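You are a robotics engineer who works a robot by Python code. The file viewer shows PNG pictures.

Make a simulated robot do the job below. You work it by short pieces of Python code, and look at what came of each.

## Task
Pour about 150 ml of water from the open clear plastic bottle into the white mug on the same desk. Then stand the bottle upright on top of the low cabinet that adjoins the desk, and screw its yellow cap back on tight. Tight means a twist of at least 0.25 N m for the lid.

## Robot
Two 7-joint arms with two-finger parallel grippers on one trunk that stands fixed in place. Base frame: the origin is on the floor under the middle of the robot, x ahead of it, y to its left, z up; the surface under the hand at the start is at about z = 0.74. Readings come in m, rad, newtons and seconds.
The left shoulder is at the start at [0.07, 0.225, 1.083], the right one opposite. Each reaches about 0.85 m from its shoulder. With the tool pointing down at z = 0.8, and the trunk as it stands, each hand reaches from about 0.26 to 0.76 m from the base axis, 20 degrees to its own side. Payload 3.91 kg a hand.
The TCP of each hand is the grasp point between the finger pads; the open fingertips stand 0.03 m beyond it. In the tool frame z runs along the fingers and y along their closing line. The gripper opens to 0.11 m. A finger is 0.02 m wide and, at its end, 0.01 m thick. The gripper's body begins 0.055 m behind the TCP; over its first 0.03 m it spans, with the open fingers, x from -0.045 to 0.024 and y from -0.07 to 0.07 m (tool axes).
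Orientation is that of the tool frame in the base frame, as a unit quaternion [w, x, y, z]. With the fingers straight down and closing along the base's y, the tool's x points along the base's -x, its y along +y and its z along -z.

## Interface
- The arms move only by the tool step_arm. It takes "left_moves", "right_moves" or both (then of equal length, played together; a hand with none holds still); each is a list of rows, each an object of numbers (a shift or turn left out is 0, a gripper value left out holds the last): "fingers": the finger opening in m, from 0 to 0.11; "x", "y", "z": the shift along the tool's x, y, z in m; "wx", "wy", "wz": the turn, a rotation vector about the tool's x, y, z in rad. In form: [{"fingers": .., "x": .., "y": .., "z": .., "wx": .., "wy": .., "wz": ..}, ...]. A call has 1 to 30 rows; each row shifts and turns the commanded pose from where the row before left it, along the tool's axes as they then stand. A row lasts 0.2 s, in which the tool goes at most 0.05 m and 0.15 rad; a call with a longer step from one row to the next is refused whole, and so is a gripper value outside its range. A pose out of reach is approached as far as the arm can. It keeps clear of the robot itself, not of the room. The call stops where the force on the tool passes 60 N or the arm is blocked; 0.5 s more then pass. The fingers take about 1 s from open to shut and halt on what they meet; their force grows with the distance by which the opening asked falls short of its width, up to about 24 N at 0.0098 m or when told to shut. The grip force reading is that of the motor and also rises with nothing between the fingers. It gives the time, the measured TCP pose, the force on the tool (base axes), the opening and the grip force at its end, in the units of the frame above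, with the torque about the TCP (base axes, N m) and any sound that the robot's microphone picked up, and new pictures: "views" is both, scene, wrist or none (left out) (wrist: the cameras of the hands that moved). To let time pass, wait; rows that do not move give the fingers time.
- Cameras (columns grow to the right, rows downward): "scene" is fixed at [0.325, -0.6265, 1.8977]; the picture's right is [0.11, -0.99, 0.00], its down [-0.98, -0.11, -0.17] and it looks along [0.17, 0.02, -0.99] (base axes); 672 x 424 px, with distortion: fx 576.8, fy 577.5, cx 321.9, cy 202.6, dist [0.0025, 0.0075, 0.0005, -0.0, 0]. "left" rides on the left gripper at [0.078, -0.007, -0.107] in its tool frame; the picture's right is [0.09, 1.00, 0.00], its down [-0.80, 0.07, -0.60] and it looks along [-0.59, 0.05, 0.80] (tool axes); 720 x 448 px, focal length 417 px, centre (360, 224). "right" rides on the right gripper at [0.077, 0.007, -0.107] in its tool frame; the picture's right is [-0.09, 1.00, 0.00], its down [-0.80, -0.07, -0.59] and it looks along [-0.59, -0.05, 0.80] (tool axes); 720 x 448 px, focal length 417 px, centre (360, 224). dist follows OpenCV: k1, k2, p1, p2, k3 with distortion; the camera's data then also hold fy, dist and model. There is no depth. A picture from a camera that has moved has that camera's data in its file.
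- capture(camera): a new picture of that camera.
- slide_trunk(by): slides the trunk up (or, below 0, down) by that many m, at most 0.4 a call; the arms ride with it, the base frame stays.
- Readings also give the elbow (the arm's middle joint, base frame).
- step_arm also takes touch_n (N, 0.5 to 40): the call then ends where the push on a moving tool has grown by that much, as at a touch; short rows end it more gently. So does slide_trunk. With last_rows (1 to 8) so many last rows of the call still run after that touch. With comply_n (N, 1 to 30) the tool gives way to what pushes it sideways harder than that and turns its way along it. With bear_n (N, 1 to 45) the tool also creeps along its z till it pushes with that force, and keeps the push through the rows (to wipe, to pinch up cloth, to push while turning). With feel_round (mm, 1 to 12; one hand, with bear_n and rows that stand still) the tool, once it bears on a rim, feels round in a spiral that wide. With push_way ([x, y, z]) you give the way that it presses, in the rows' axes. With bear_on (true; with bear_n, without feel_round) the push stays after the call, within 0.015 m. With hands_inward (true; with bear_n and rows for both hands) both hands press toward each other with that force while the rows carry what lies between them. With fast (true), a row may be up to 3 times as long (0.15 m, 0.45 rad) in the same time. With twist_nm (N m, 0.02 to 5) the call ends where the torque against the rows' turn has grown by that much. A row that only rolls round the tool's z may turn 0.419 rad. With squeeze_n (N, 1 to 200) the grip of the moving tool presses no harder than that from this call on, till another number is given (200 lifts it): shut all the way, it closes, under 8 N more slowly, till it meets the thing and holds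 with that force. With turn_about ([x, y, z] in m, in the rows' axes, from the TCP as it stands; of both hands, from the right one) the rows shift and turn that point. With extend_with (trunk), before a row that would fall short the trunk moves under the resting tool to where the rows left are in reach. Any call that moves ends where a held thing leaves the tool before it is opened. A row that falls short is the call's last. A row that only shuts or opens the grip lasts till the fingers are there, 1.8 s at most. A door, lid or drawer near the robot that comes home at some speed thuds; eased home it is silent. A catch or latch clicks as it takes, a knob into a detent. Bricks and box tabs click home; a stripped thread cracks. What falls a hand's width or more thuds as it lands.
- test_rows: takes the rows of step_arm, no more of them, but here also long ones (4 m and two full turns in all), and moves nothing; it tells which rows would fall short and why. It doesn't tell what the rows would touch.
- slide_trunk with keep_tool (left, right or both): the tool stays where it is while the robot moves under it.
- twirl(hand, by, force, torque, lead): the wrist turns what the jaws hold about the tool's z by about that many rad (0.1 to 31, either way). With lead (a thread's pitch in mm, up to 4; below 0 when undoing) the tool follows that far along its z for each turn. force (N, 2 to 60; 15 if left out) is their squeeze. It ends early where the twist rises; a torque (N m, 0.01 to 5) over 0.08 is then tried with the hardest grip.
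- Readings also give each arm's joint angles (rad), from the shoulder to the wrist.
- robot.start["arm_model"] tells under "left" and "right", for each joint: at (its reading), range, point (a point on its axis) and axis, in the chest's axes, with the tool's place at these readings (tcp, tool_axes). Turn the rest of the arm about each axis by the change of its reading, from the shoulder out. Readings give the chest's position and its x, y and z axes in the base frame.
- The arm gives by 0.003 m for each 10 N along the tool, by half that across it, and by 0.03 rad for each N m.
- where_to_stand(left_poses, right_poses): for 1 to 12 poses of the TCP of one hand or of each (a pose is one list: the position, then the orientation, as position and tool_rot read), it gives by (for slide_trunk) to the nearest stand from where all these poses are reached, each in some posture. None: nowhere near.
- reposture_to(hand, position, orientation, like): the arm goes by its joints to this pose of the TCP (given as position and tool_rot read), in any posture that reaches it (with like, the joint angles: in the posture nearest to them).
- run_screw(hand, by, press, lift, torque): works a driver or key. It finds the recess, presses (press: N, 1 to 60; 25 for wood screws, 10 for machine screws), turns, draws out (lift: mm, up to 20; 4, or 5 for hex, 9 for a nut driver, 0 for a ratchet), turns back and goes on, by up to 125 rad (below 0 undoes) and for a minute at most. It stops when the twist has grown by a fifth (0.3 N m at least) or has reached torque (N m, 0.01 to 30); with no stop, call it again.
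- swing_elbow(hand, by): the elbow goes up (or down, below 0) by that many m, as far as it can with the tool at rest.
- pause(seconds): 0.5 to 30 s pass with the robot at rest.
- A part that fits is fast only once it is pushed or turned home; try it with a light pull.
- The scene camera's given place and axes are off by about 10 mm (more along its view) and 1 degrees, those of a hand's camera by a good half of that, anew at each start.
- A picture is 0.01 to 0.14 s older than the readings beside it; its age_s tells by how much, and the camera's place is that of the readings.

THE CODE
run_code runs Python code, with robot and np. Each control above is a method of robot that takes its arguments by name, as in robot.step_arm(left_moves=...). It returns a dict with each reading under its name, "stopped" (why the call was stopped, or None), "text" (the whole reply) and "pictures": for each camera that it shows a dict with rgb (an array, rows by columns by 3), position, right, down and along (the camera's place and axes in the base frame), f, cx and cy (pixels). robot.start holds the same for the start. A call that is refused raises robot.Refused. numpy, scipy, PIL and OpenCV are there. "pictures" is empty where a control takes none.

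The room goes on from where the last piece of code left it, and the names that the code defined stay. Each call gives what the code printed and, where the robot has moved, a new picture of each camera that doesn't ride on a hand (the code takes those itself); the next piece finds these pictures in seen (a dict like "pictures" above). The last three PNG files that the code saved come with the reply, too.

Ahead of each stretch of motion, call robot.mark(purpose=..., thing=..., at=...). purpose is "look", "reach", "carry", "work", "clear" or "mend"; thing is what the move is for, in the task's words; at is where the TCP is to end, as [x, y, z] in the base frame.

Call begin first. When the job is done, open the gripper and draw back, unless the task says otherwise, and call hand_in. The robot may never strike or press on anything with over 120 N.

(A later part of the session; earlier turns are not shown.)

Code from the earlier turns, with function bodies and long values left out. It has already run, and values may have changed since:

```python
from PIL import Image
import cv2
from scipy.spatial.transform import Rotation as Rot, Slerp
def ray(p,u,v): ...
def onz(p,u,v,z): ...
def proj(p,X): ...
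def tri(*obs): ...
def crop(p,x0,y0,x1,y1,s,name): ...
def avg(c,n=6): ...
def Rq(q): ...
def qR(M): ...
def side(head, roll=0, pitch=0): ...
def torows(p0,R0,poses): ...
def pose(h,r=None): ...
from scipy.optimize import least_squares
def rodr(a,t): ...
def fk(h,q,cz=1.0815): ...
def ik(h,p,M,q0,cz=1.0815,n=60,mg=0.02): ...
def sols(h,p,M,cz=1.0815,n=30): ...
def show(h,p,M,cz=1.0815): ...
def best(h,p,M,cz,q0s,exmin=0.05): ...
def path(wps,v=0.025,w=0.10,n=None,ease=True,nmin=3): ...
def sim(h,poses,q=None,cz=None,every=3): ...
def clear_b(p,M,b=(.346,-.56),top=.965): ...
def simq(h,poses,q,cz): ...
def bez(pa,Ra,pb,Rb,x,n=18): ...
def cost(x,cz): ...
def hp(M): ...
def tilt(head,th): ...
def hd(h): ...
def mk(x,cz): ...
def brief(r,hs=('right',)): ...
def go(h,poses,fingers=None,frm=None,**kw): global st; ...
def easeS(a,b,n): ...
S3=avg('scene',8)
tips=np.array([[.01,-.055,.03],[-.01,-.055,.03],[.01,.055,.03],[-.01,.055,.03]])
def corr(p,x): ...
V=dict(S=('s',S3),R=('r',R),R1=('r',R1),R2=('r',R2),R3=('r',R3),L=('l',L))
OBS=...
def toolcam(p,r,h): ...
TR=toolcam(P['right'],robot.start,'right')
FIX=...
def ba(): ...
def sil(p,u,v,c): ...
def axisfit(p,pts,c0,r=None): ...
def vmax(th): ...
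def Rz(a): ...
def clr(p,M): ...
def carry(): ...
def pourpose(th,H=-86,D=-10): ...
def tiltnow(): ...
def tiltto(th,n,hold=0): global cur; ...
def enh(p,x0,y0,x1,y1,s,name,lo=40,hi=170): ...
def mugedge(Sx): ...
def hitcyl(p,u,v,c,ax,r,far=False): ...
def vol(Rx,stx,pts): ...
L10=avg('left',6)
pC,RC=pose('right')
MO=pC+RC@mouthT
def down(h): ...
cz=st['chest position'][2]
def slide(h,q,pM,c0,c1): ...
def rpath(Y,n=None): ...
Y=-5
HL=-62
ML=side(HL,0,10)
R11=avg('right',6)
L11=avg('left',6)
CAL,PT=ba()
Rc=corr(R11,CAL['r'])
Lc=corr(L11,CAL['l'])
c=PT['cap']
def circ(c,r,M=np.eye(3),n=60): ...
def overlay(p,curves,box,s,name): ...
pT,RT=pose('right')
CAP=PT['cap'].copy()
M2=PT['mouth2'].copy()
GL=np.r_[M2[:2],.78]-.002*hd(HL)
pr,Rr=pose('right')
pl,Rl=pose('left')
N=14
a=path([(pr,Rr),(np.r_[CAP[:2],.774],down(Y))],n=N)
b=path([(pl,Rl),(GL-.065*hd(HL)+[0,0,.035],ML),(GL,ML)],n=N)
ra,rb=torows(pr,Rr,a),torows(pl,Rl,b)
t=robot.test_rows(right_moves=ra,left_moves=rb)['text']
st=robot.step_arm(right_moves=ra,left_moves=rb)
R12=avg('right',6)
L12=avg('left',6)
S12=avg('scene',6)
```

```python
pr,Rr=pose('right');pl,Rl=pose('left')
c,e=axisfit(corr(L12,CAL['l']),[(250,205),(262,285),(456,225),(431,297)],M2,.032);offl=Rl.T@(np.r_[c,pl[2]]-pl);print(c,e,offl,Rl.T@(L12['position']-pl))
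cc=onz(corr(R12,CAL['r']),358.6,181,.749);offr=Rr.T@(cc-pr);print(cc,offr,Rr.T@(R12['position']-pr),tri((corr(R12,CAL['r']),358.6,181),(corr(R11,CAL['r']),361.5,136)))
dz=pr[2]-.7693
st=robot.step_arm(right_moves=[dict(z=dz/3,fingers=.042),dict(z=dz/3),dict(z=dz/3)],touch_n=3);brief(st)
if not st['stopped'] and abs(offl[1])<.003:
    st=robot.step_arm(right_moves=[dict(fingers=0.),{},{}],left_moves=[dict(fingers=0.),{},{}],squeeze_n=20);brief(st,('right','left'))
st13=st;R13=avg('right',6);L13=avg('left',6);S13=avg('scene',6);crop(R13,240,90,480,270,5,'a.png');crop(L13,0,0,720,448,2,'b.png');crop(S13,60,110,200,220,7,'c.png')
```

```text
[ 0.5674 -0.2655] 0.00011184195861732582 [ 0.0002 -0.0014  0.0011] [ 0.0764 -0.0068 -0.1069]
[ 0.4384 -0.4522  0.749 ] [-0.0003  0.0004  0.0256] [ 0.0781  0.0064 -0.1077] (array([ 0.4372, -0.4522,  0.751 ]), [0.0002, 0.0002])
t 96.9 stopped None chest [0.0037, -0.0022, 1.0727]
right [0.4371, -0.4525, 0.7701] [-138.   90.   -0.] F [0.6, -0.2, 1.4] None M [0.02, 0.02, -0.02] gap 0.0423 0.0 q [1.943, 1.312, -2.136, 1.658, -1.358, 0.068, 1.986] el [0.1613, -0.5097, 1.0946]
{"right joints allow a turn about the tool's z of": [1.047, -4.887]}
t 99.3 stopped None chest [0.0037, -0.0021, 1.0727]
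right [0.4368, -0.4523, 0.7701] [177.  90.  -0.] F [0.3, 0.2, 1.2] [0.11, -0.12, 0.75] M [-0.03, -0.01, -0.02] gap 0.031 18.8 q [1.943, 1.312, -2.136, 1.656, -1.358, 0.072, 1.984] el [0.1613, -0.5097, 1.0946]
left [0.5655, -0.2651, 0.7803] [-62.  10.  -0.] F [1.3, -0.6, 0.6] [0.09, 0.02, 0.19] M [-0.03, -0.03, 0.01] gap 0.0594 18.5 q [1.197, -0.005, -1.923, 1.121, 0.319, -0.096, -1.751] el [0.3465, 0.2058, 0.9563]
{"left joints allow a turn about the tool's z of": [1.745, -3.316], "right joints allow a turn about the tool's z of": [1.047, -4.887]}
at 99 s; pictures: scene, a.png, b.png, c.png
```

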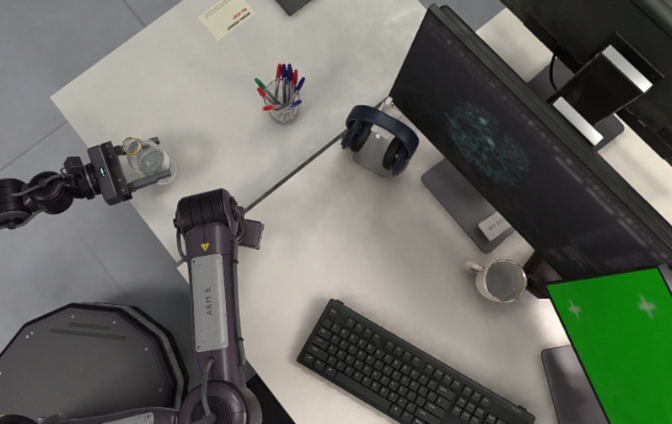

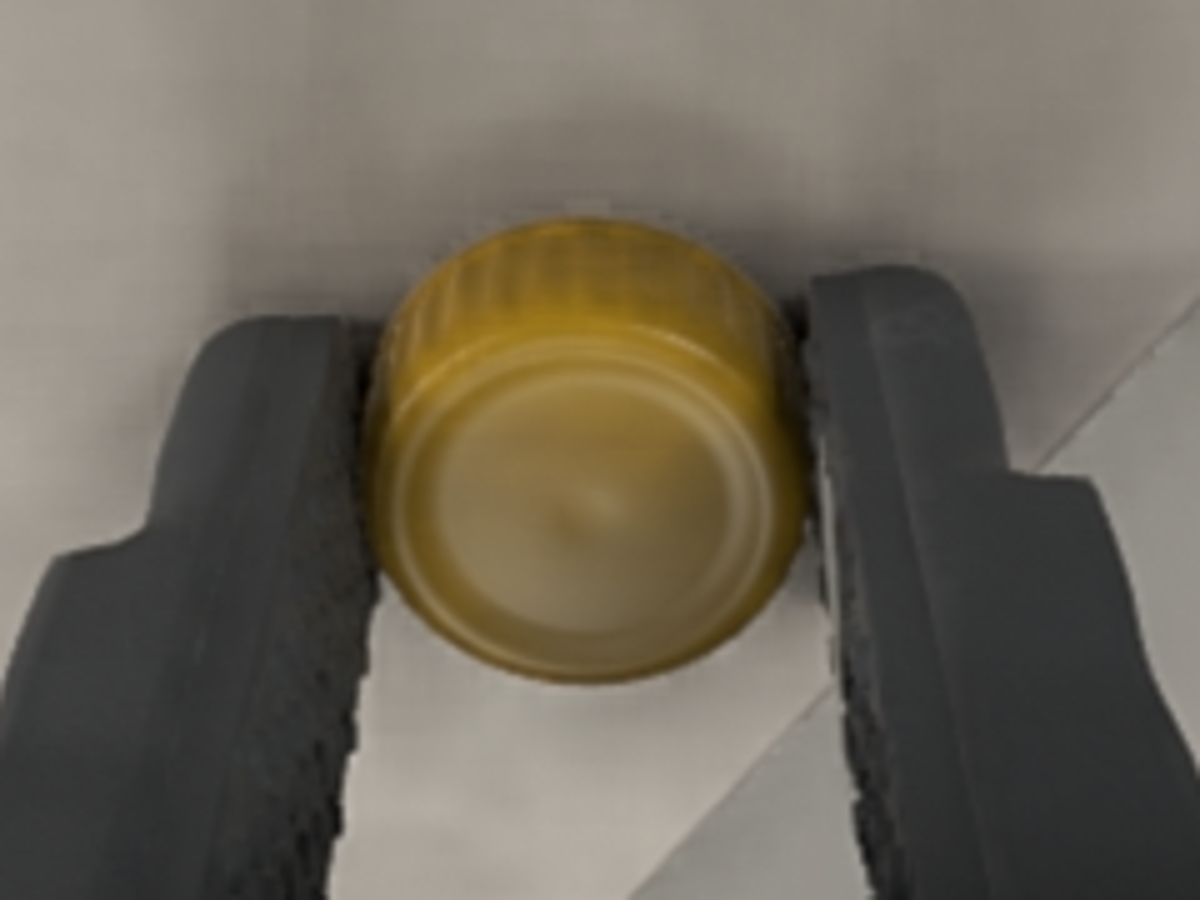

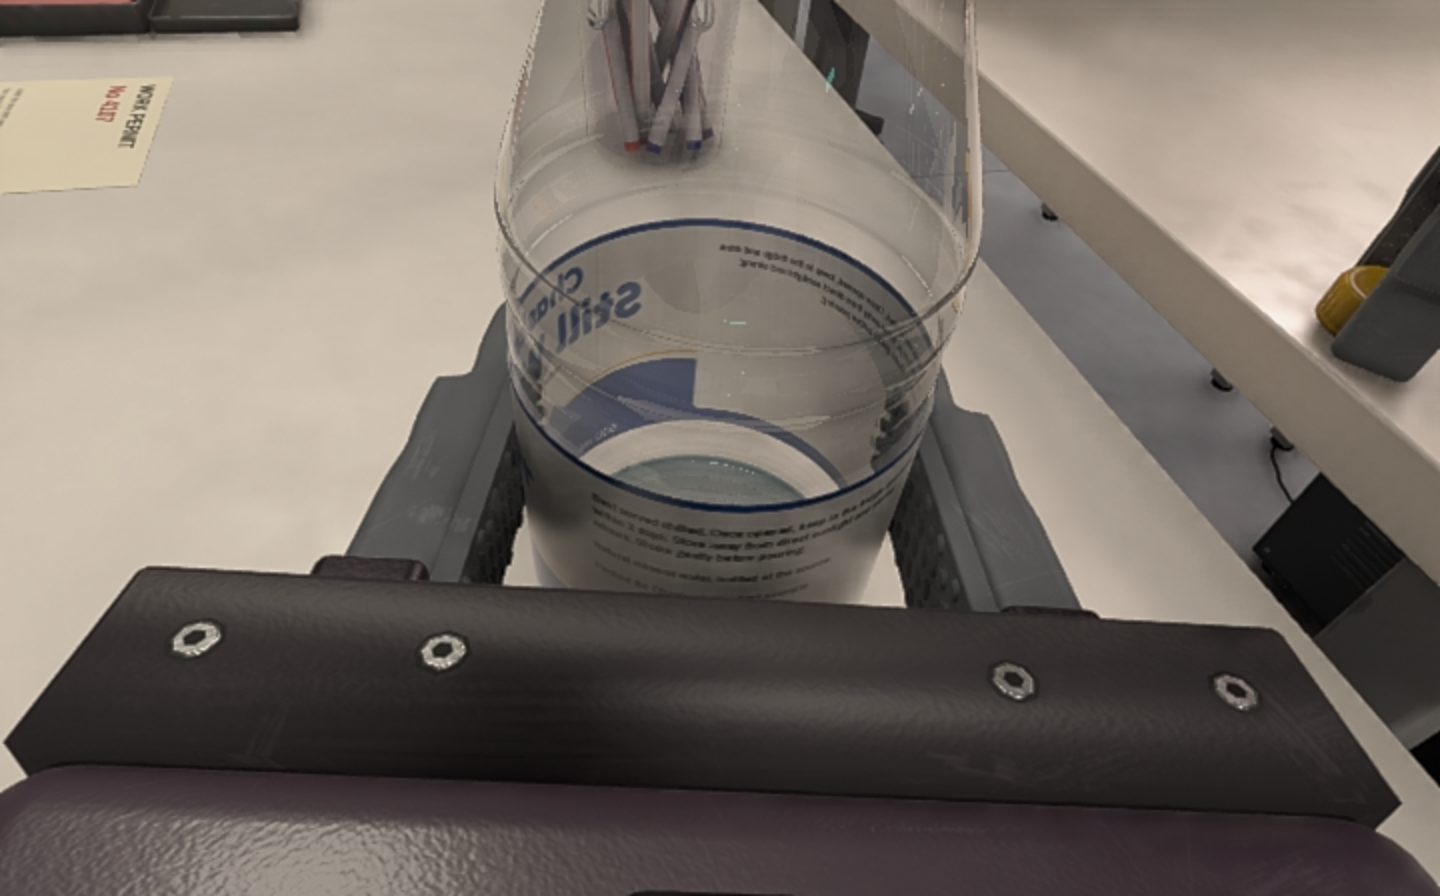

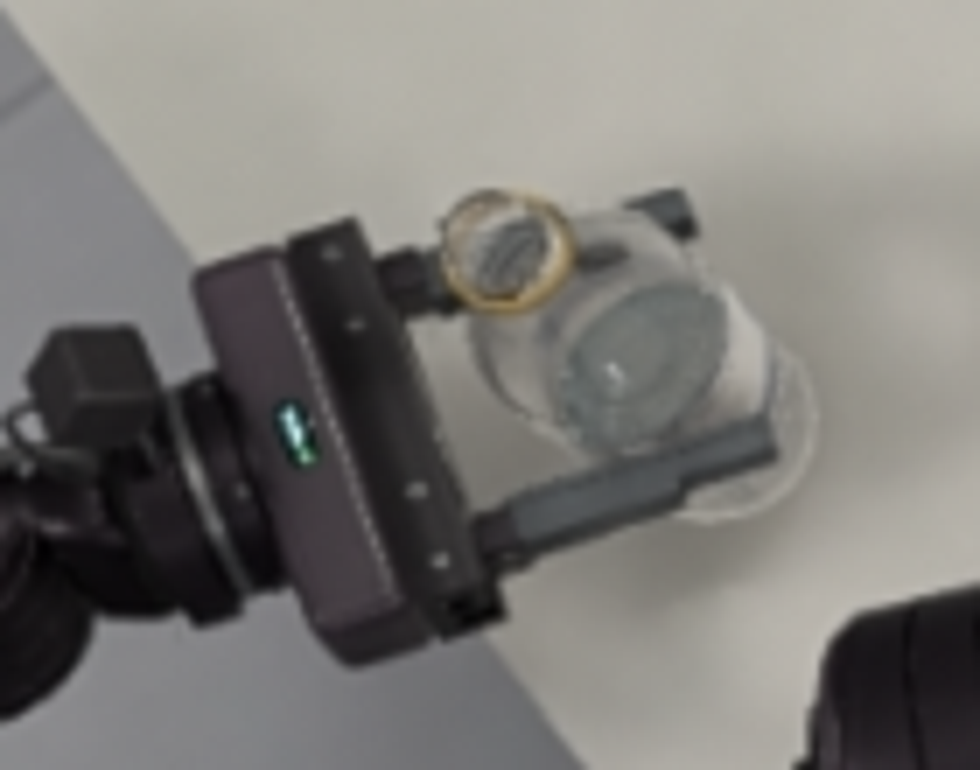

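```python
pr,Rr=pose('right');M2=np.array([.5668,-.2655,.9015]);N=24
a=path([(pr,Rr),(pr+[.004,.006,.07],Rr),([.485,-.385,.935],Rr),(M2+[-.02,-.03,.066],Rr),(M2+[0,0,.058],Rr)],n=N)
w=np.r_[0,0,.04,.09,[.145]*18,.1,.04];ang=np.cumsum(w)
a=[(p,down(Y+np.degrees(t))) for (p,_),t in zip(a,ang)];Y1=Y+np.degrees(ang[-1]);print(Y1)
ra=torows(pr,Rr,a)
Q,E,bad=simq('right',a,np.array(st['right_joint angles']),cz);print(bad,Q[-1],E[-1])
t=robot.test_rows(right_moves=ra)['text'];print(t);assert t.startswith('every')
robot.mark(purpose='carry',thing='yellow cap',at=(M2+[0,0,.025]).tolist())
st=robot.step_arm(right_moves=ra,left_moves=[dict(fingers=0.)]+[{}]*(N-1),squeeze_n=16);brief(st,('right','left'));st14=st
R14=avg('right',8);L14=avg('left',4);crop(L14,0,0,720,448,2,'b.png')
overlay(corr(R14,CAL['r']),[(circ(M2,.0125),(255,0,0)),(circ(M2-[0,0,.0105],.0156),(0,0,255))],(270,50,450,240),6,'a.png')
```

```text
160.01184499767712
0 [ 2.3326  0.4563 -2.4528  1.3491 -1.2651  0.7578 -0.5183] [ 0.2786 -0.346   1.2525]
every row is in reach
t 104.4 stopped None chest [0.0051, -0.0014, 1.0723]
right [0.568, -0.265, 0.9601] [35. 90. -0.] F [0.5, 0.3, -0.4] None M [-0.01, 0.0, -0.01] gap 0.0311 15.2 q [2.36, 0.466, -2.456, 1.382, -1.258, 0.752, -0.496] el [0.2735, -0.3488, 1.2574]
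left [0.5654, -0.2653, 0.7803] [-62.  10.   0.] F [0.1, 0.0, 0.9] None M [-0.08, -0.05, -0.01] gap 0.0599 15.1 q [1.197, -0.009, -1.925, 1.121, 0.319, -0.098, -1.752] el [0.3465, 0.2058, 0.9563]
{"left joints allow a turn about the tool's z of": [1.745, -3.142], "right joints allow a turn about the tool's z of": [3.491, -2.443]}
at 104 s; pictures: scene, b.png, a.png
```

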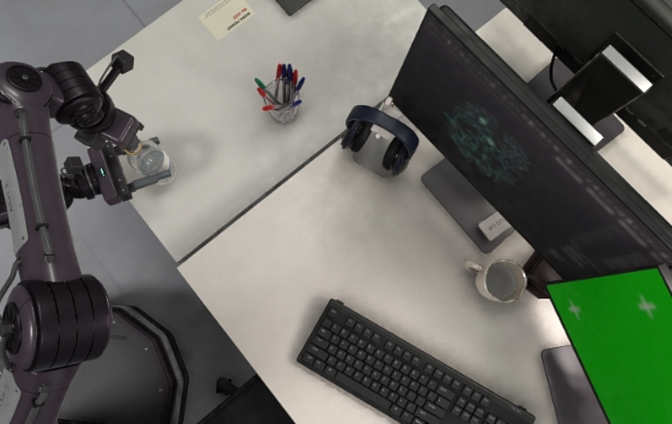

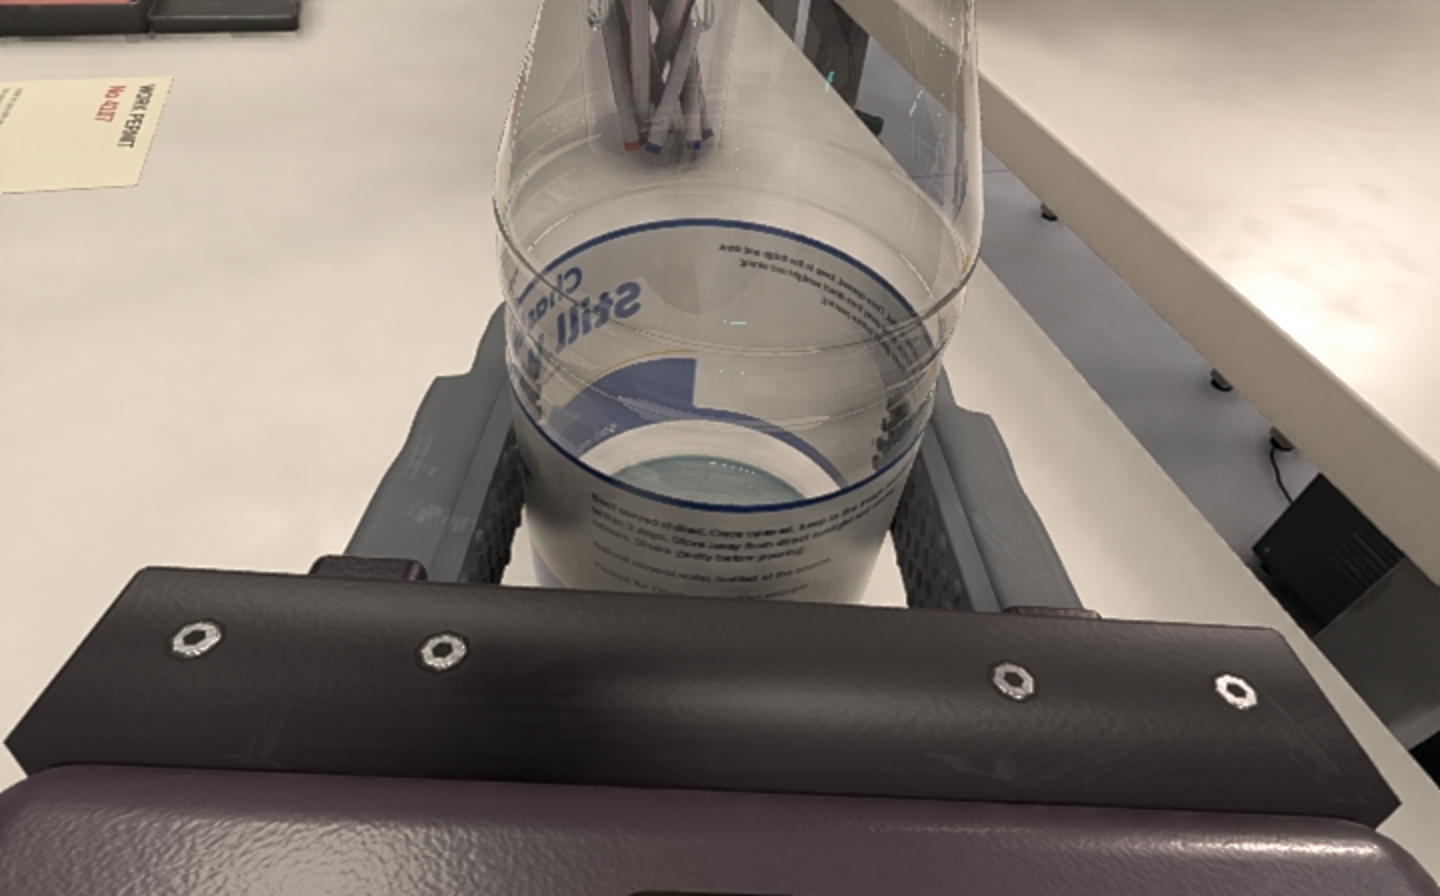

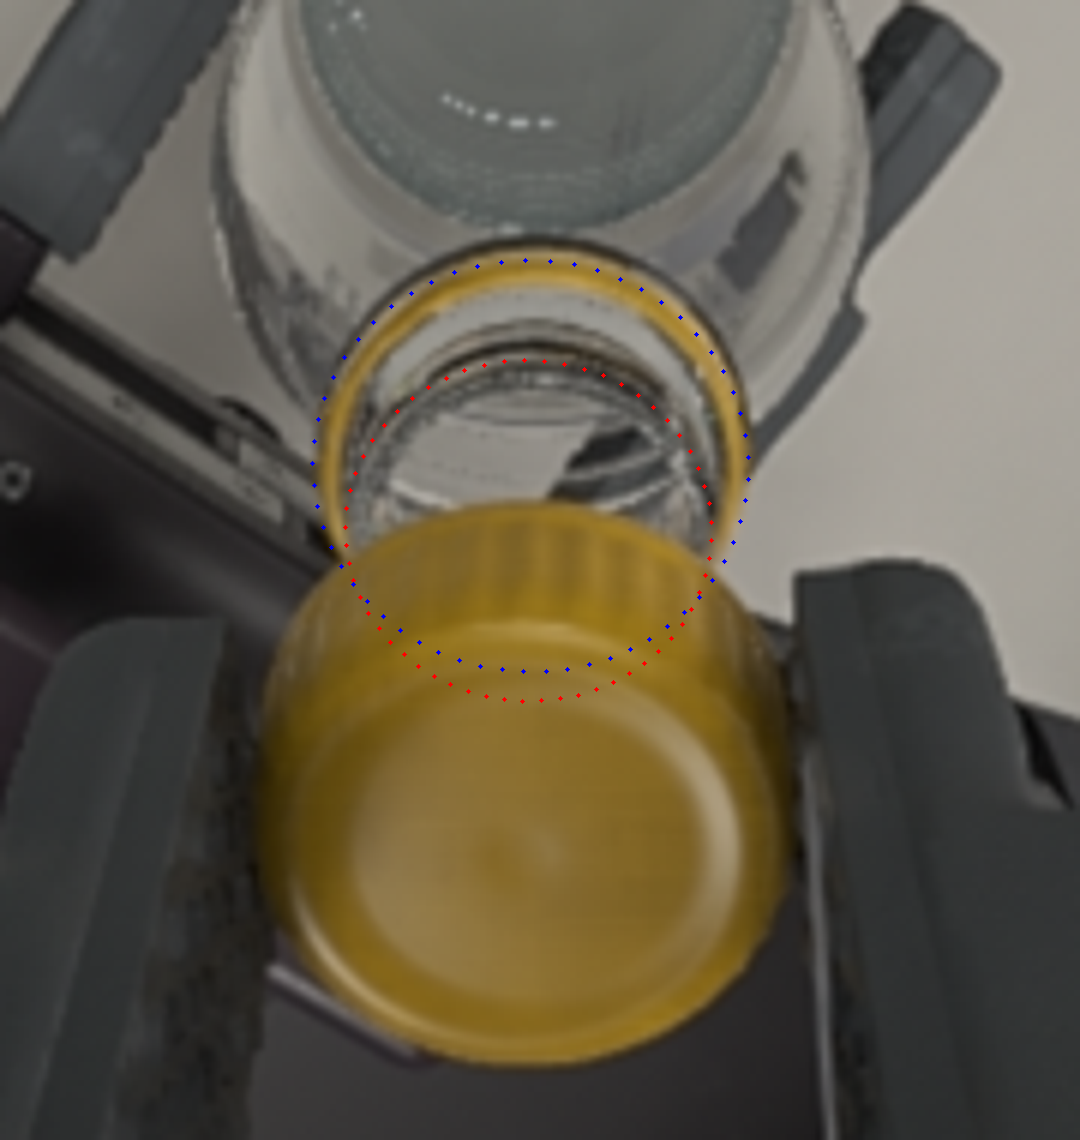

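```python
TRc=corr(TR,CAL['r'])
def fitc(cam,pts,z,r=None):
    X=np.array([onz(cam,u,v,z) for u,v in pts])[:,:2]
    s=least_squares(lambda a:np.linalg.norm(X-a[:2],axis=1)-(a[2] if r is None else r),[*X.mean(0)-[.005,0],.015],x_scale=.001);return s.x,np.abs(s.fun).max()
def cp(pts,x0,y0,s): return [(x0+u/s,y0+v/s) for u,v in pts]
capbot=cp([(300,610),(370,538),(450,508),(530,499),(620,512),(700,555),(755,620)],270,50,6)
captop=cp([(255,830),(290,935),(380,1025),(525,1068),(660,1035),(750,955),(797,840)],270,50,6)
print('cap bottom',fitc(TRc,capbot,.030),'top',fitc(TRc,captop,.0195))
flange=cp([(330,385),(370,310),(450,252),(535,235),(620,250),(700,305),(745,390)],270,50,6)
mouthp=cp([(355,520),(385,440),(450,385),(535,366),(620,385),(685,445),(713,520)],270,50,6)
for z in[.056,.0586,.061]:print(z,'flange',fitc(TRc,flange,z+.016),'mouth',fitc(TRc,mouthp,z))
pr,Rr=pose('right');print(Rr[:,2],Rr.T@(M2-pr))
```

```text
cap bottom (array([-0.    ,  0.    ,  0.0155]), np.float64(0.00015016802944835608)) top (array([-0.0009,  0.0001,  0.015 ]), np.float64(0.00028693069078077754))
0.056 flange (array([0.0008, 0.0005, 0.0155]), np.float64(4.4548833727113546e-05)) mouth (array([0.001 , 0.0004, 0.0121]), np.float64(8.649722986965071e-05))
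0.0586 flange (array([-0.0003,  0.0004,  0.0158]), np.float64(4.522163271785881e-05)) mouth (array([-0.0001,  0.0003,  0.0123]), np.float64(8.793728740047468e-05))
0.061 flange (array([-0.0012,  0.0002,  0.016 ]), np.float64(4.584267767296715e-05)) mouth (array([-0.0012,  0.0002,  0.0124]), np.float64(8.926655959462515e-05))
[ 0.0046  0.0032 -1.    ] [-0.0011  0.0012  0.0586]
at 104 s; pictures: none, as the robot has not moved
```

```python
w=np.r_[.05,.1,[.145]*12,.1,.05];rows=[dict(z=float(.0235*a/w.sum()),wz=float(-a)) for a in w];rows[0].update(x=-.0002,y=.0003)
t=robot.test_rows(right_moves=rows)['text'];print(t);assert t.startswith('every')
st=robot.step_arm(right_moves=rows);brief(st,('right','left'));st15=st
R15=avg('right',8);crop(R15,270,50,450,240,6,'a.png');S15=avg('scene',6);crop(S15,60,90,200,200,7,'c.png')
pr,Rr=pose('right');print(Rr[:,2],Rr.T@(M2-pr))
```

```text
every row is in reach
t 107.9 stopped None chest [0.005, -0.0015, 1.072]
right [0.5666, -0.2643, 0.9343] [ 3. 90.  0.] F [0.9, 0.2, -0.2] None M [0.02, 0.03, -0.02] gap 0.0311 14.8 q [2.332, 0.478, -2.471, 1.419, -1.194, 0.716, -2.489] el [0.2804, -0.353, 1.2477]
left [0.5654, -0.2652, 0.7804] [-62.  10.  -0.] F [0.2, 0.1, 0.5] None M [-0.04, -0.04, 0.0] gap 0.0599 14.8 q [1.199, -0.007, -1.923, 1.122, 0.318, -0.099, -1.751] el [0.3465, 0.2058, 0.9563]
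{"right joints allow a turn about the tool's z of": [5.585, -0.524]}
[ 0.0028  0.0002 -1.    ] [-0.0012 -0.      0.0328]
at 108 s; pictures: scene, a.png, c.png
```

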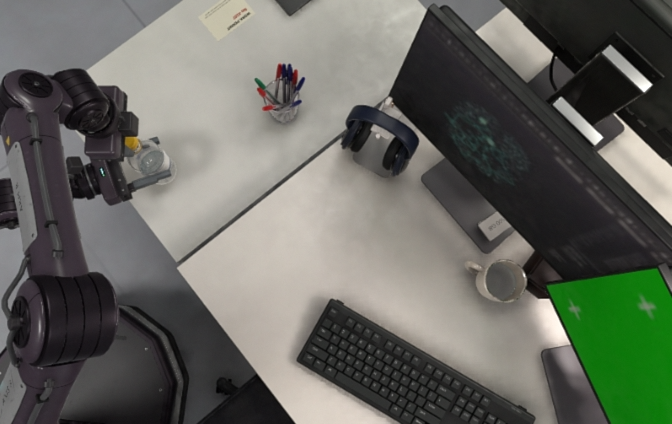

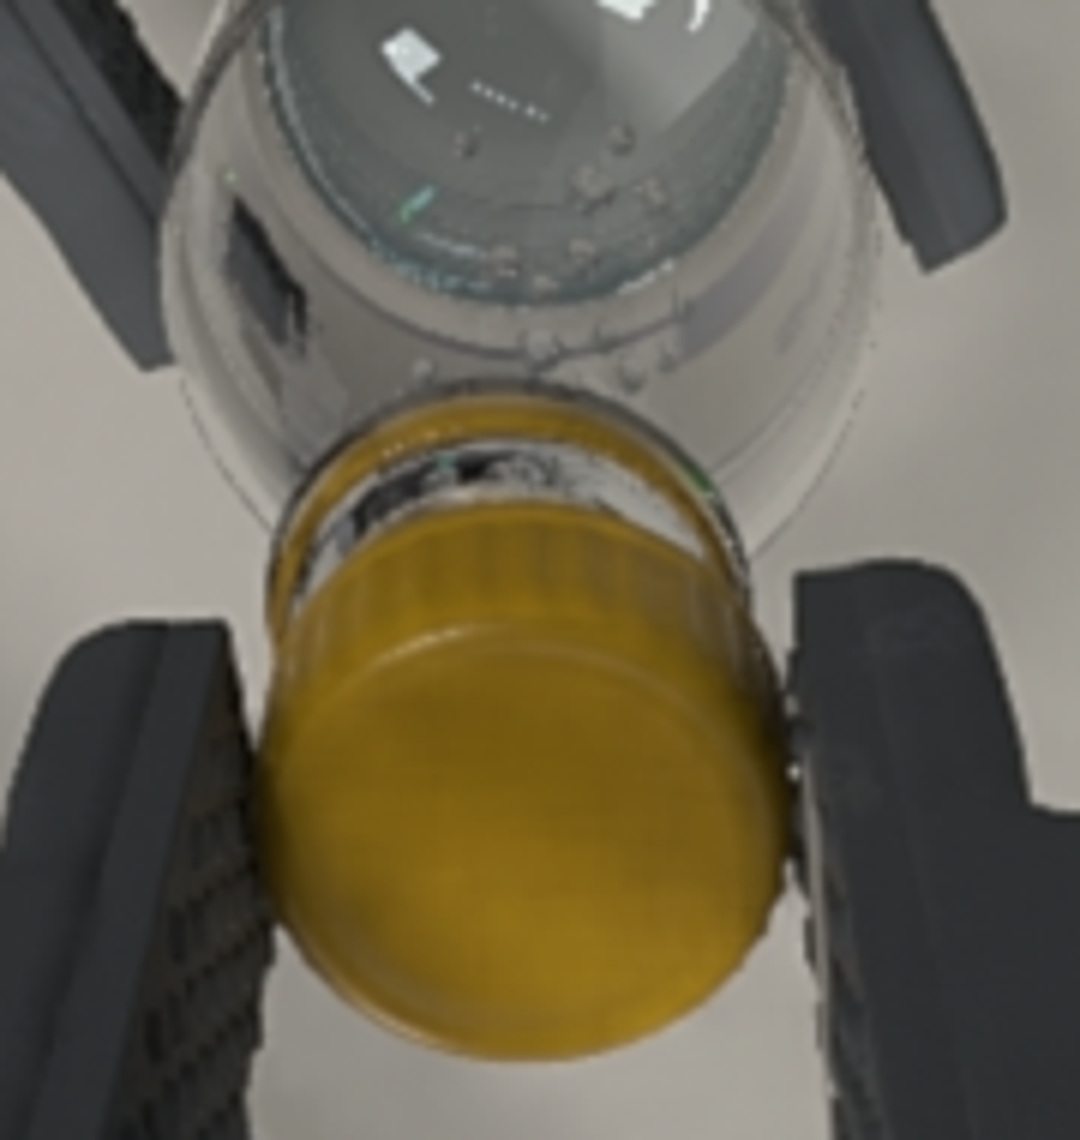

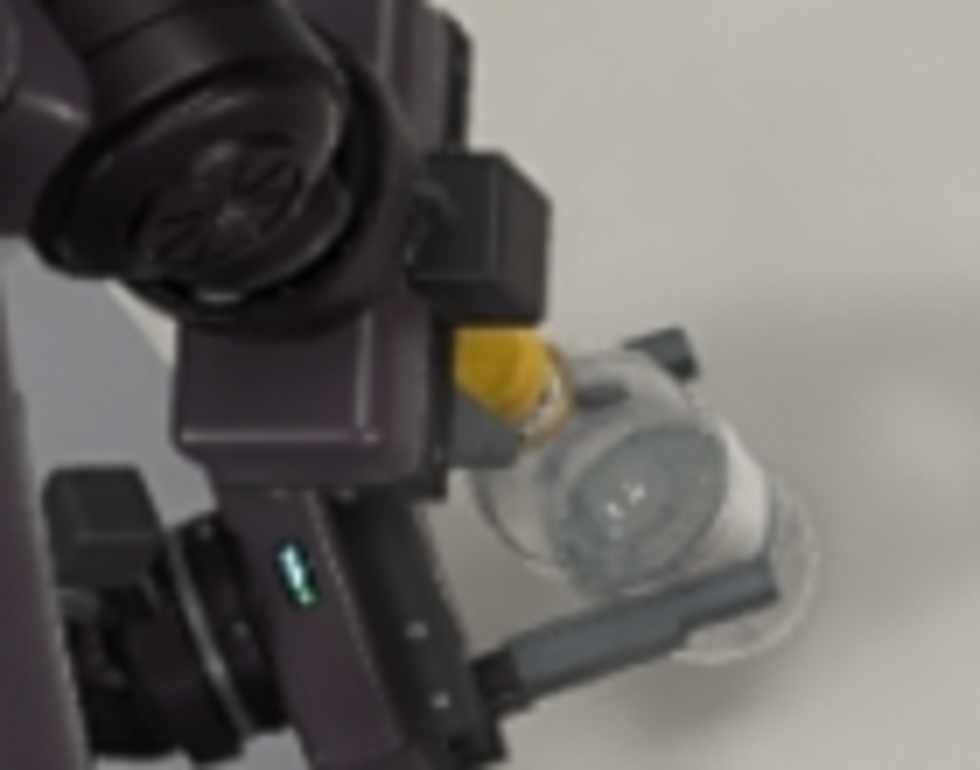

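```python
fl2=cp([(266,590),(285,520),(330,455),(410,398),(510,378),(600,393),(680,443),(728,510),(751,590)],270,50,6)
p14,M14=pose('right',st14);p15,M15=pose('right',st15)
for z in[.031,.033,.035,.037]:
    a,_=fitc(TRc,fl2,z+.016);b,_=fitc(TRc,flange,z+.0245+.016)
    print(z,a,_, 'from view 1:',(M15.T@M14@np.array([b[0]+.0002,b[1]-.0003,0]))[:2],b[2])
print(R14['position']-p14-M14@TR['position'],R15['position']-p15-M15@TR['position'])
for s_ in(st14,st15):print(fk('right',s_['right_joint angles'],s_['chest position'][2])[0],s_['right_position'])
```

```text
0.031 [ 0.0002 -0.0011  0.0156] 4.441944934488809e-05 from view 1: [-0.0007  0.001 ] 0.015492696829885586
0.033 [-0.0007 -0.0013  0.0158] 4.4936986871902534e-05 from view 1: [-0.0003  0.0003] 0.015673204730908878
0.035 [-0.0017 -0.0014  0.016 ] 4.545452458157295e-05 from view 1: [ 0.0002 -0.0004] 0.01585371261834098
0.037 [-0.0027 -0.0015  0.0162] 4.5972062029425026e-05 from view 1: [ 0.0006 -0.0011] 0.016034220519472057
[-0.0014 -0.0006 -0.0003] [ 0.0019 -0.0004  0.0001]
[ 0.5626 -0.2645  0.9651] [0.568, -0.265, 0.9601]
[ 0.5625 -0.2638  0.9398] [0.5666, -0.2643, 0.9343]
at 108 s; pictures: none, as the robot has not moved
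```

```python
rows=[dict(x=-.0005,y=-.0012,z=.0003),dict(z=.0007)]+[dict(z=.001)]*11
st=robot.step_arm(right_moves=rows,touch_n=2.5);brief(st,('right','left'));st16=st
R16=avg('right',8);crop(R16,270,50,450,240,6,'a.png')
```

```text
t 110.7 stopped stopped in row 12 (right hand): the force on the tool changed by as much as was asked; the commanded pose now lies on the row's line, as far along as the tool got chest [0.0049, -0.0015, 1.0721]
right [0.566, -0.2648, 0.9279] [48. 90.  0.] F [-1.1, 0.1, 0.3] None M [0.02, 0.04, -0.01] gap 0.0311 14.1 q [2.293, 0.513, -2.414, 1.417, -1.236, 0.667, -2.506] el [0.2799, -0.3597, 1.2374]
left [0.5654, -0.2653, 0.7803] [-62.  10.   0.] F [0.8, 0.0, 1.0] None M [0.0, 0.0, -0.02] gap 0.0599 15.2 q [1.197, -0.007, -1.923, 1.122, 0.318, -0.098, -1.751] el [0.3465, 0.2058, 0.9563]
{"right joints allow a turn about the tool's z of": [5.585, -0.524], 'stopped in row 12 (right hand)': "the force on the tool changed by as much as was asked; the commanded pose now lies on the row's line, as far along as the tool got"}
at 111 s; pictures: scene, a.png
```

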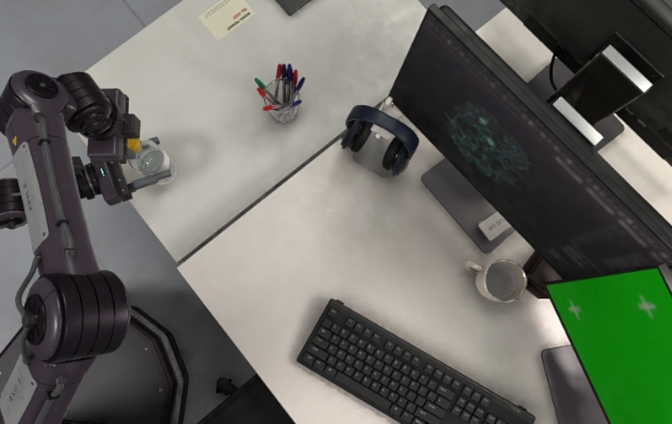

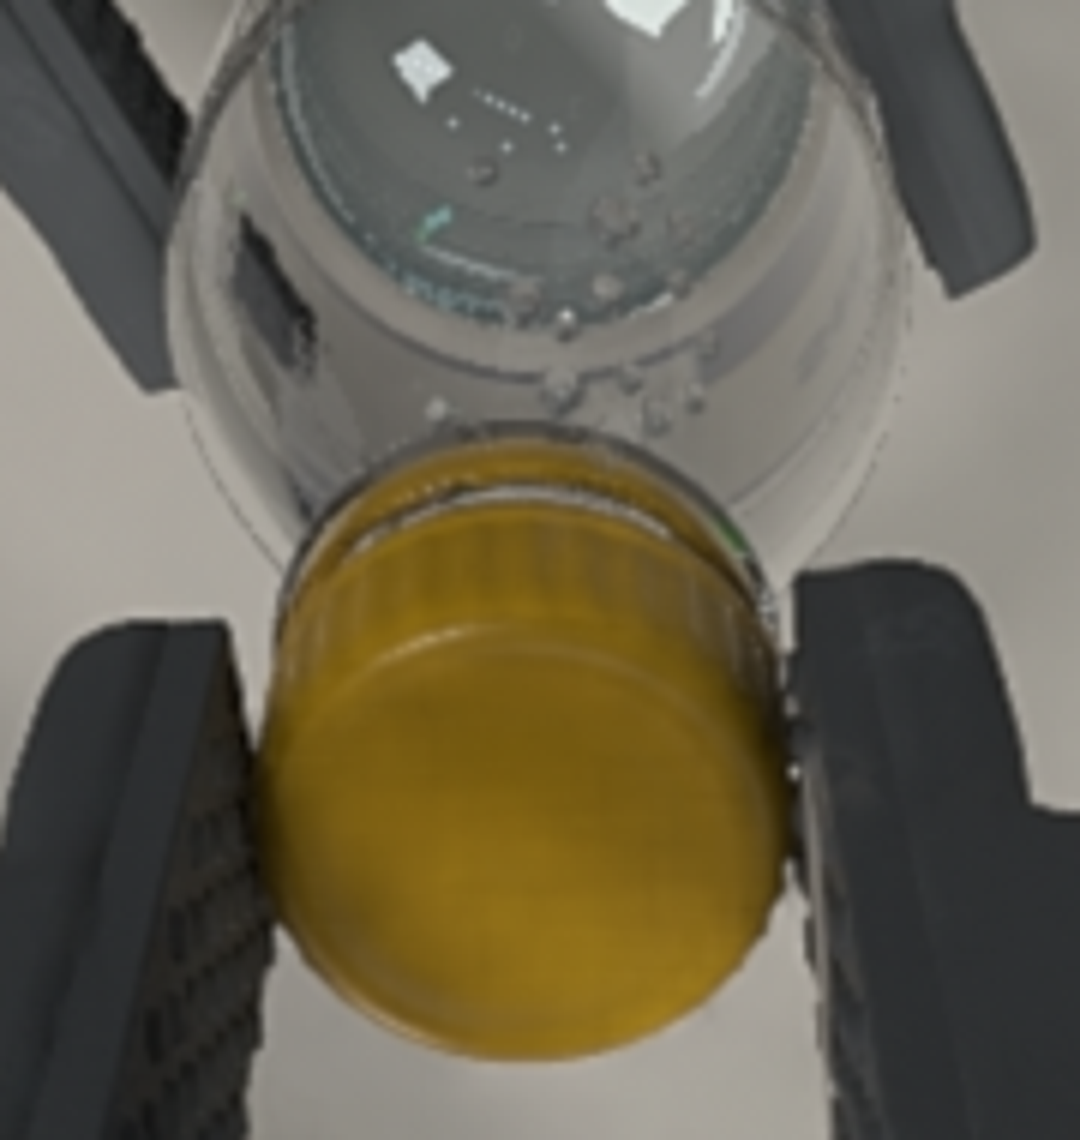

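```python
robot.mark(purpose='work',thing='screw the yellow cap tight',at=(M2+[0,0,.021]).tolist())
rows=[dict(fingers=0.),{},dict(wz=.1)]+[dict(wz=.23)]*22+[dict(wz=.12)]
st=robot.step_arm(right_moves=rows,bear_n=4,twist_nm=.35,squeeze_n=200);brief(st,('right','left'));st17=st
R17=avg('right',8);crop(R17,270,50,450,240,6,'a.png');L17=avg('left',4);crop(L17,0,0,720,448,2,'b.png')
```

```text
t 116.0 stopped stopped in row 24 (right hand): the torque grew by the amount asked; the commanded pose is now the measured one chest [0.005, -0.0016, 1.0721]
right [0.5663, -0.2663, 0.9241] [96. 90.  0.] F [-0.4, 0.8, -0.2] None M [0.06, 0.01, -0.36] gap 0.0308 23.1 q [2.115, 0.607, -2.103, 1.34, -1.482, 0.469, 1.99] el [0.2957, -0.3796, 1.1968]
left [0.5659, -0.2655, 0.7788] [-62.  10.   0.] F [0.9, 0.3, 0.9] None M [0.08, 0.04, 0.36] gap 0.0599 15.5 q [1.199, -0.009, -1.923, 1.119, 0.314, -0.098, -1.749] el [0.3465, 0.2058, 0.9563]
{"right joints allow a turn about the tool's z of": [0.873, -5.061], 'stopped in row 24 (right hand)': 'the torque grew by the amount asked; the commanded pose is now the measured one'}
at 116 s; pictures: scene, a.png, b.png
```

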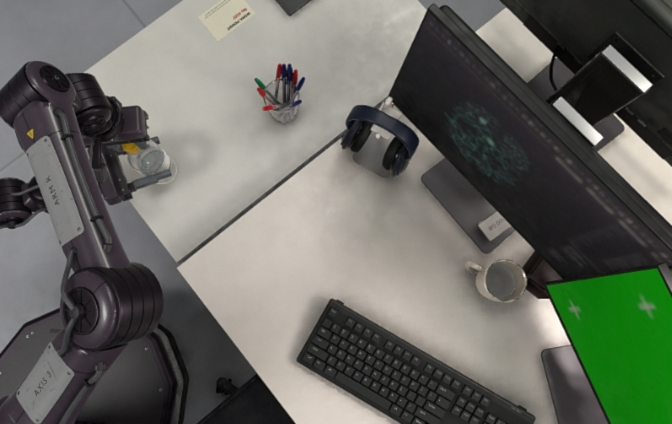

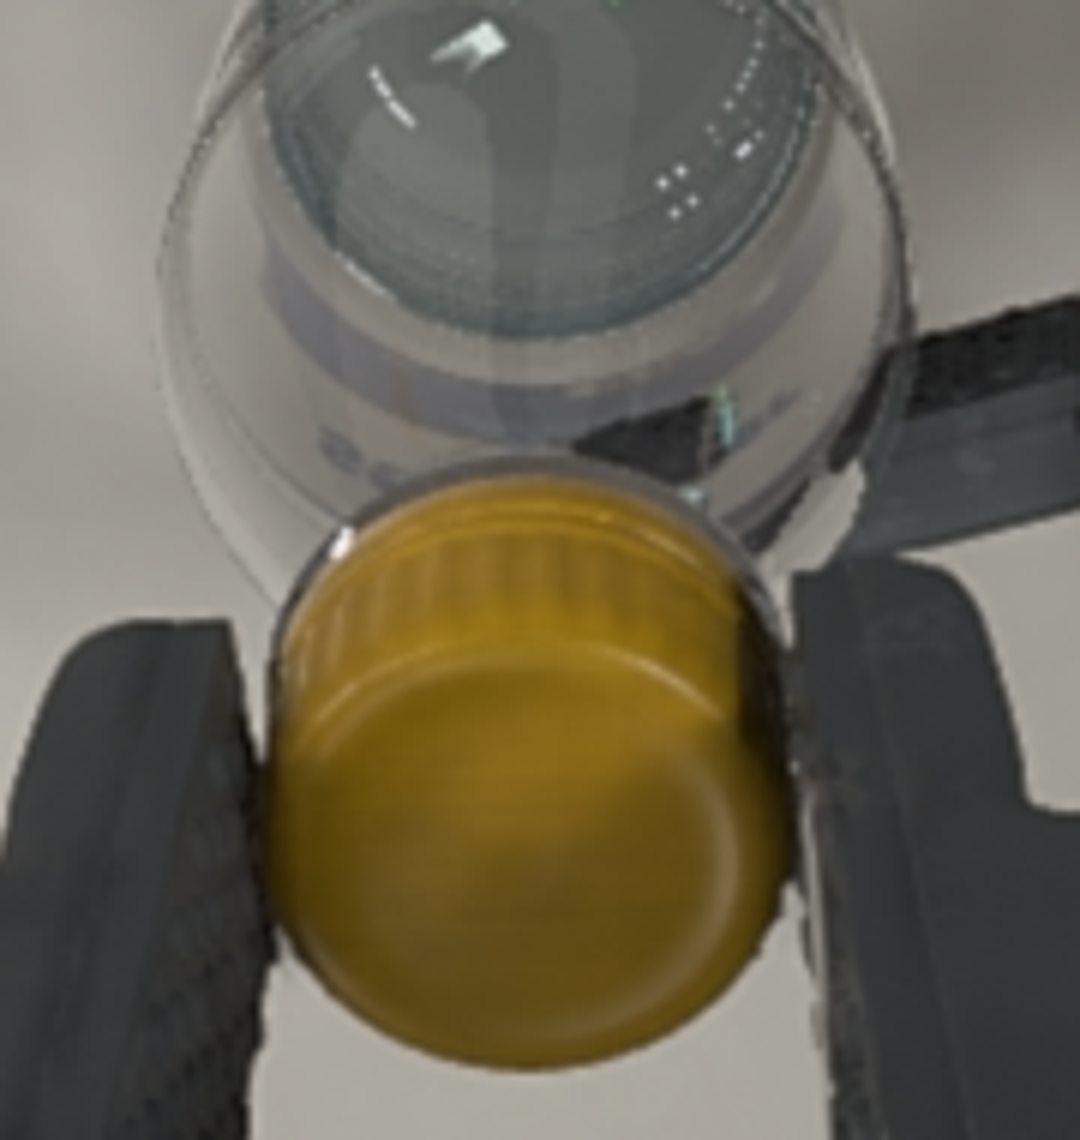

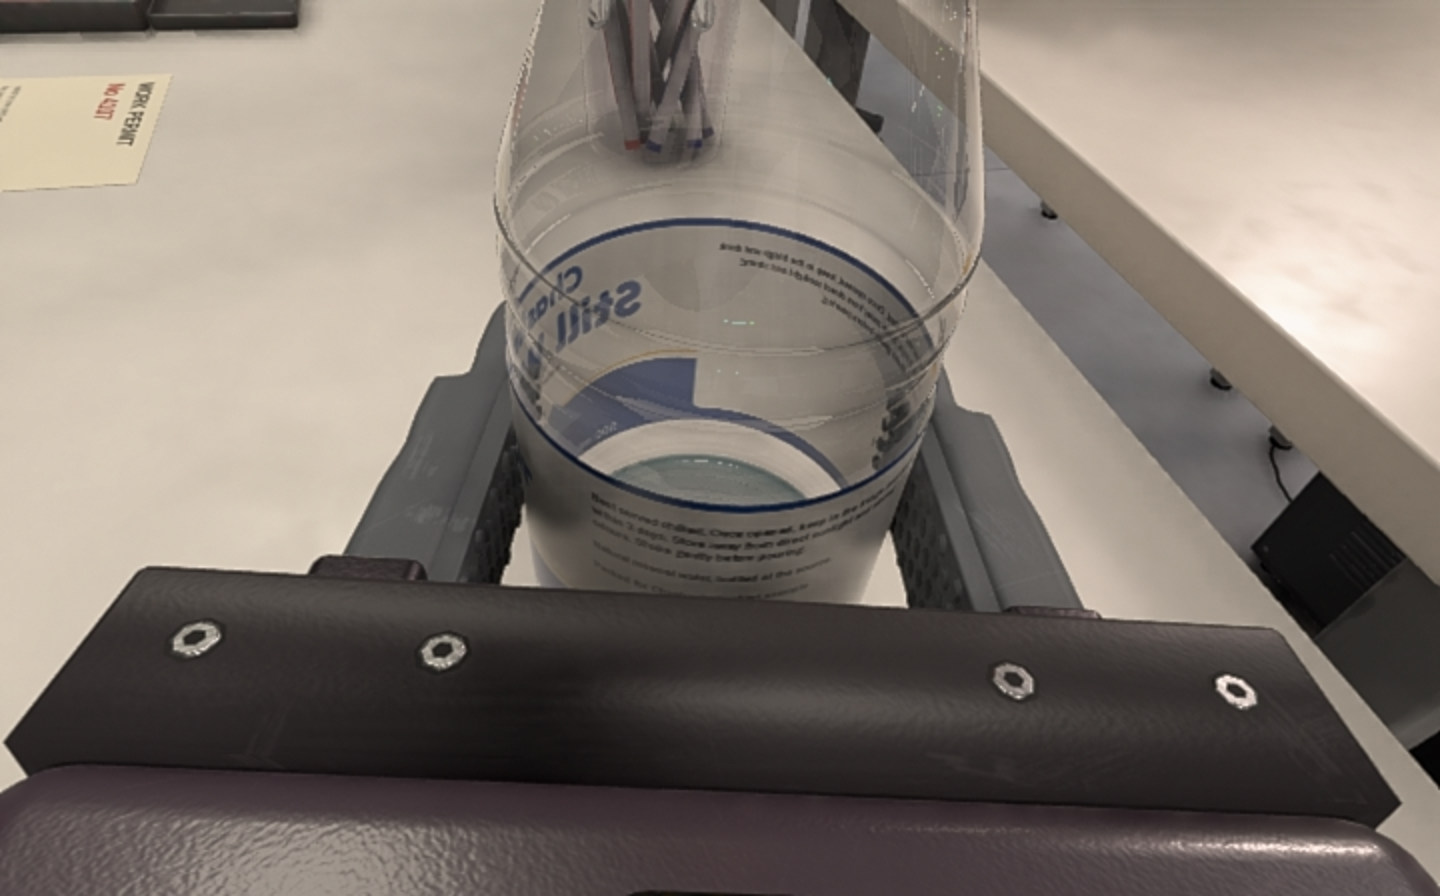

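```python
im=np.concatenate([R16['rgb'][112:172,305:410],R17['rgb'][112:172,305:410]],0)
im=(np.clip(im/190.,0,1)*255).astype(np.uint8);crop(im,0,0,105,120,10,'a.png')
print(Rot.from_matrix(pose('right',st16)[1].T@pose('right',st17)[1]).as_rotvec(),pose('right')[1][:,2])
print(st17['text'])
```

```text
[ 0.0006  0.0017 -1.6732] [-0.0002  0.002  -1.    ]
time: 116.0
left_position: [0.5659, -0.2655, 0.7788]
left_tool_rot: [0.332, 0.657, -0.393, 0.551]
left_force: [0.9, 0.3, 0.9]
left_moment: [0.08, 0.04, 0.36]
left_finger_gap: 0.0599
left_grip_force: 15.5
left_joint angles: [1.199, -0.009, -1.923, 1.119, 0.314, -0.098, -1.749]
left_elbow: [0.3465, 0.2058, 0.9563]
right_position: [0.5663, -0.2663, 0.9241]
right_tool_rot: [0.0, -0.109, 0.994, 0.001]
right_force: [-0.4, 0.8, -0.2]
right_moment: [0.06, 0.01, -0.36]
right_finger_gap: 0.0308
right_grip_force: 23.1
right_joint angles: [2.115, 0.607, -2.103, 1.34, -1.482, 0.469, 1.99]
right_elbow: [0.2957, -0.3796, 1.1968]
right joints allow a turn about the tool's z of: [0.873, -5.061]
trunk travel left (down, up): [-0.567, 0.373]
chest position: [0.005, -0.0016, 1.0721]
chest axes: [[1.0, 0.0, -0.0048], [0.0, 1.0, 0.0015], [0.0048, -0.0015, 1.0]]
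stopped in row 24 (right hand): the torque grew by the amount asked; the commanded pose is now the measured one
at 116 s; pictures: a.png
```

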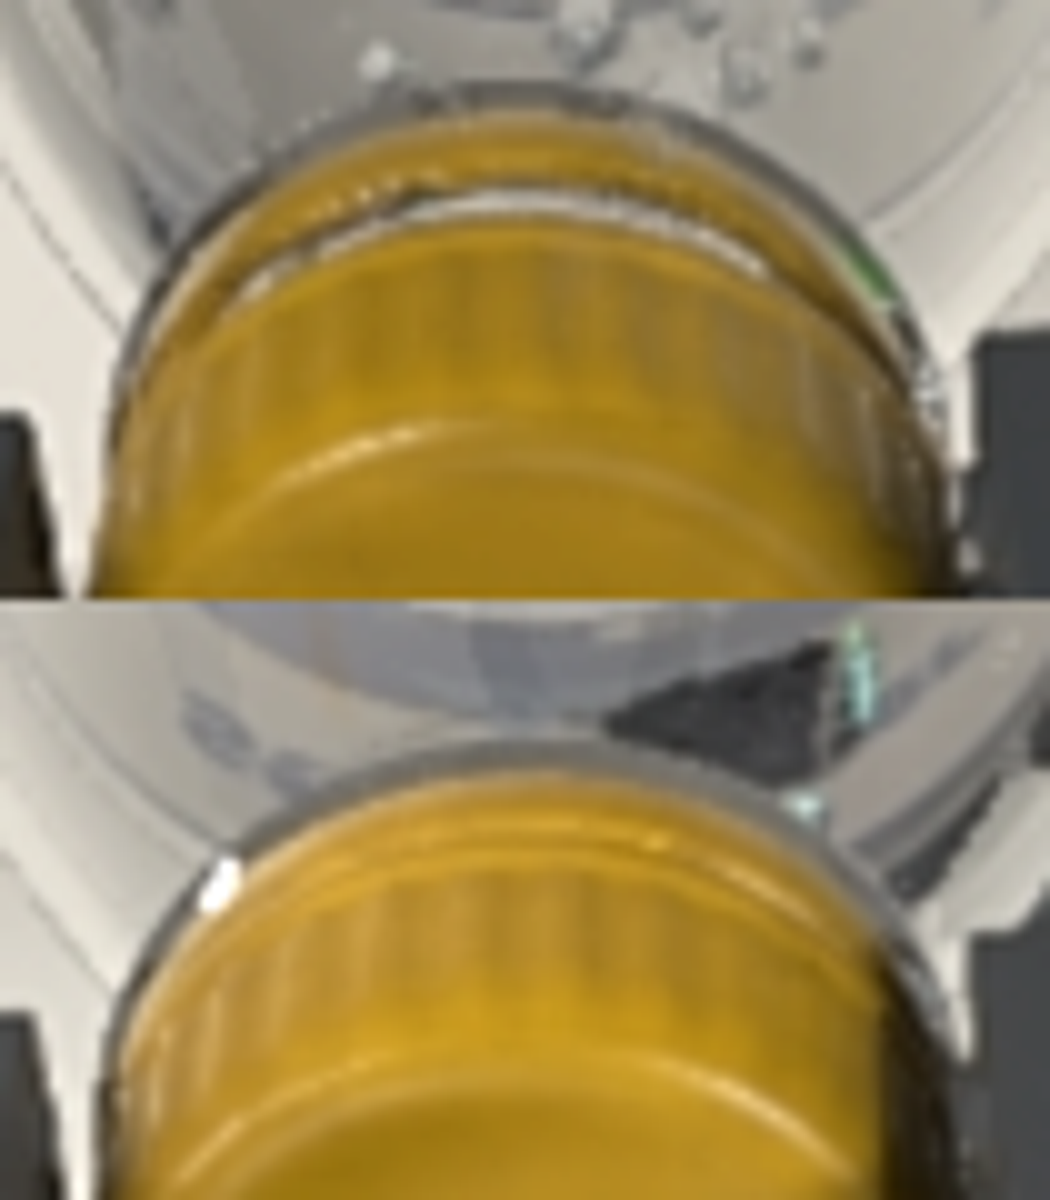

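```python
st=robot.step_arm(right_moves=[dict(wz=.03)]*8,twist_nm=.14);brief(st,('right','left'));st18=st
print(Rot.from_matrix(pose('right',st17)[1].T@pose('right')[1]).as_rotvec())
R18=avg('right',8);L18=avg('left',4)
im=np.concatenate([R17['rgb'][112:172,305:410],R18['rgb'][112:172,305:410]],0)
im=(np.clip(im/190.,0,1)*255).astype(np.uint8);crop(im,0,0,105,120,10,'a.png');crop(L18,0,0,720,448,2,'b.png')
```

```text
t 117.1 stopped stopped in row 4 (right hand): the torque grew by the amount asked; the commanded pose is now the measured one chest [0.0051, -0.0018, 1.0724]
right [0.5633, -0.2643, 0.9251] [-40.  90.  -0.] F [-0.8, 0.0, 1.0] None M [0.13, 0.12, -0.03] gap 0.0307 22.6 q [2.145, 0.6, -2.147, 1.367, -1.449, 0.489, 2.046] el [0.2933, -0.379, 1.2028]
left [0.5652, -0.2644, 0.7786] [-63.  10.   0.] F [1.3, -0.3, 0.7] None M [-0.13, -0.11, 0.04] gap 0.0599 15.3 q [1.197, -0.007, -1.925, 1.115, 0.319, -0.077, -1.749] el [0.3465, 0.2058, 0.9563]
{"right joints allow a turn about the tool's z of": [0.873, -5.236], 'stopped in row 4 (right hand)': 'the torque grew by the amount asked; the commanded pose is now the measured one'}
[ 0.0086 -0.0051  0.0342]
at 117 s; pictures: scene, a.png, b.png
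```

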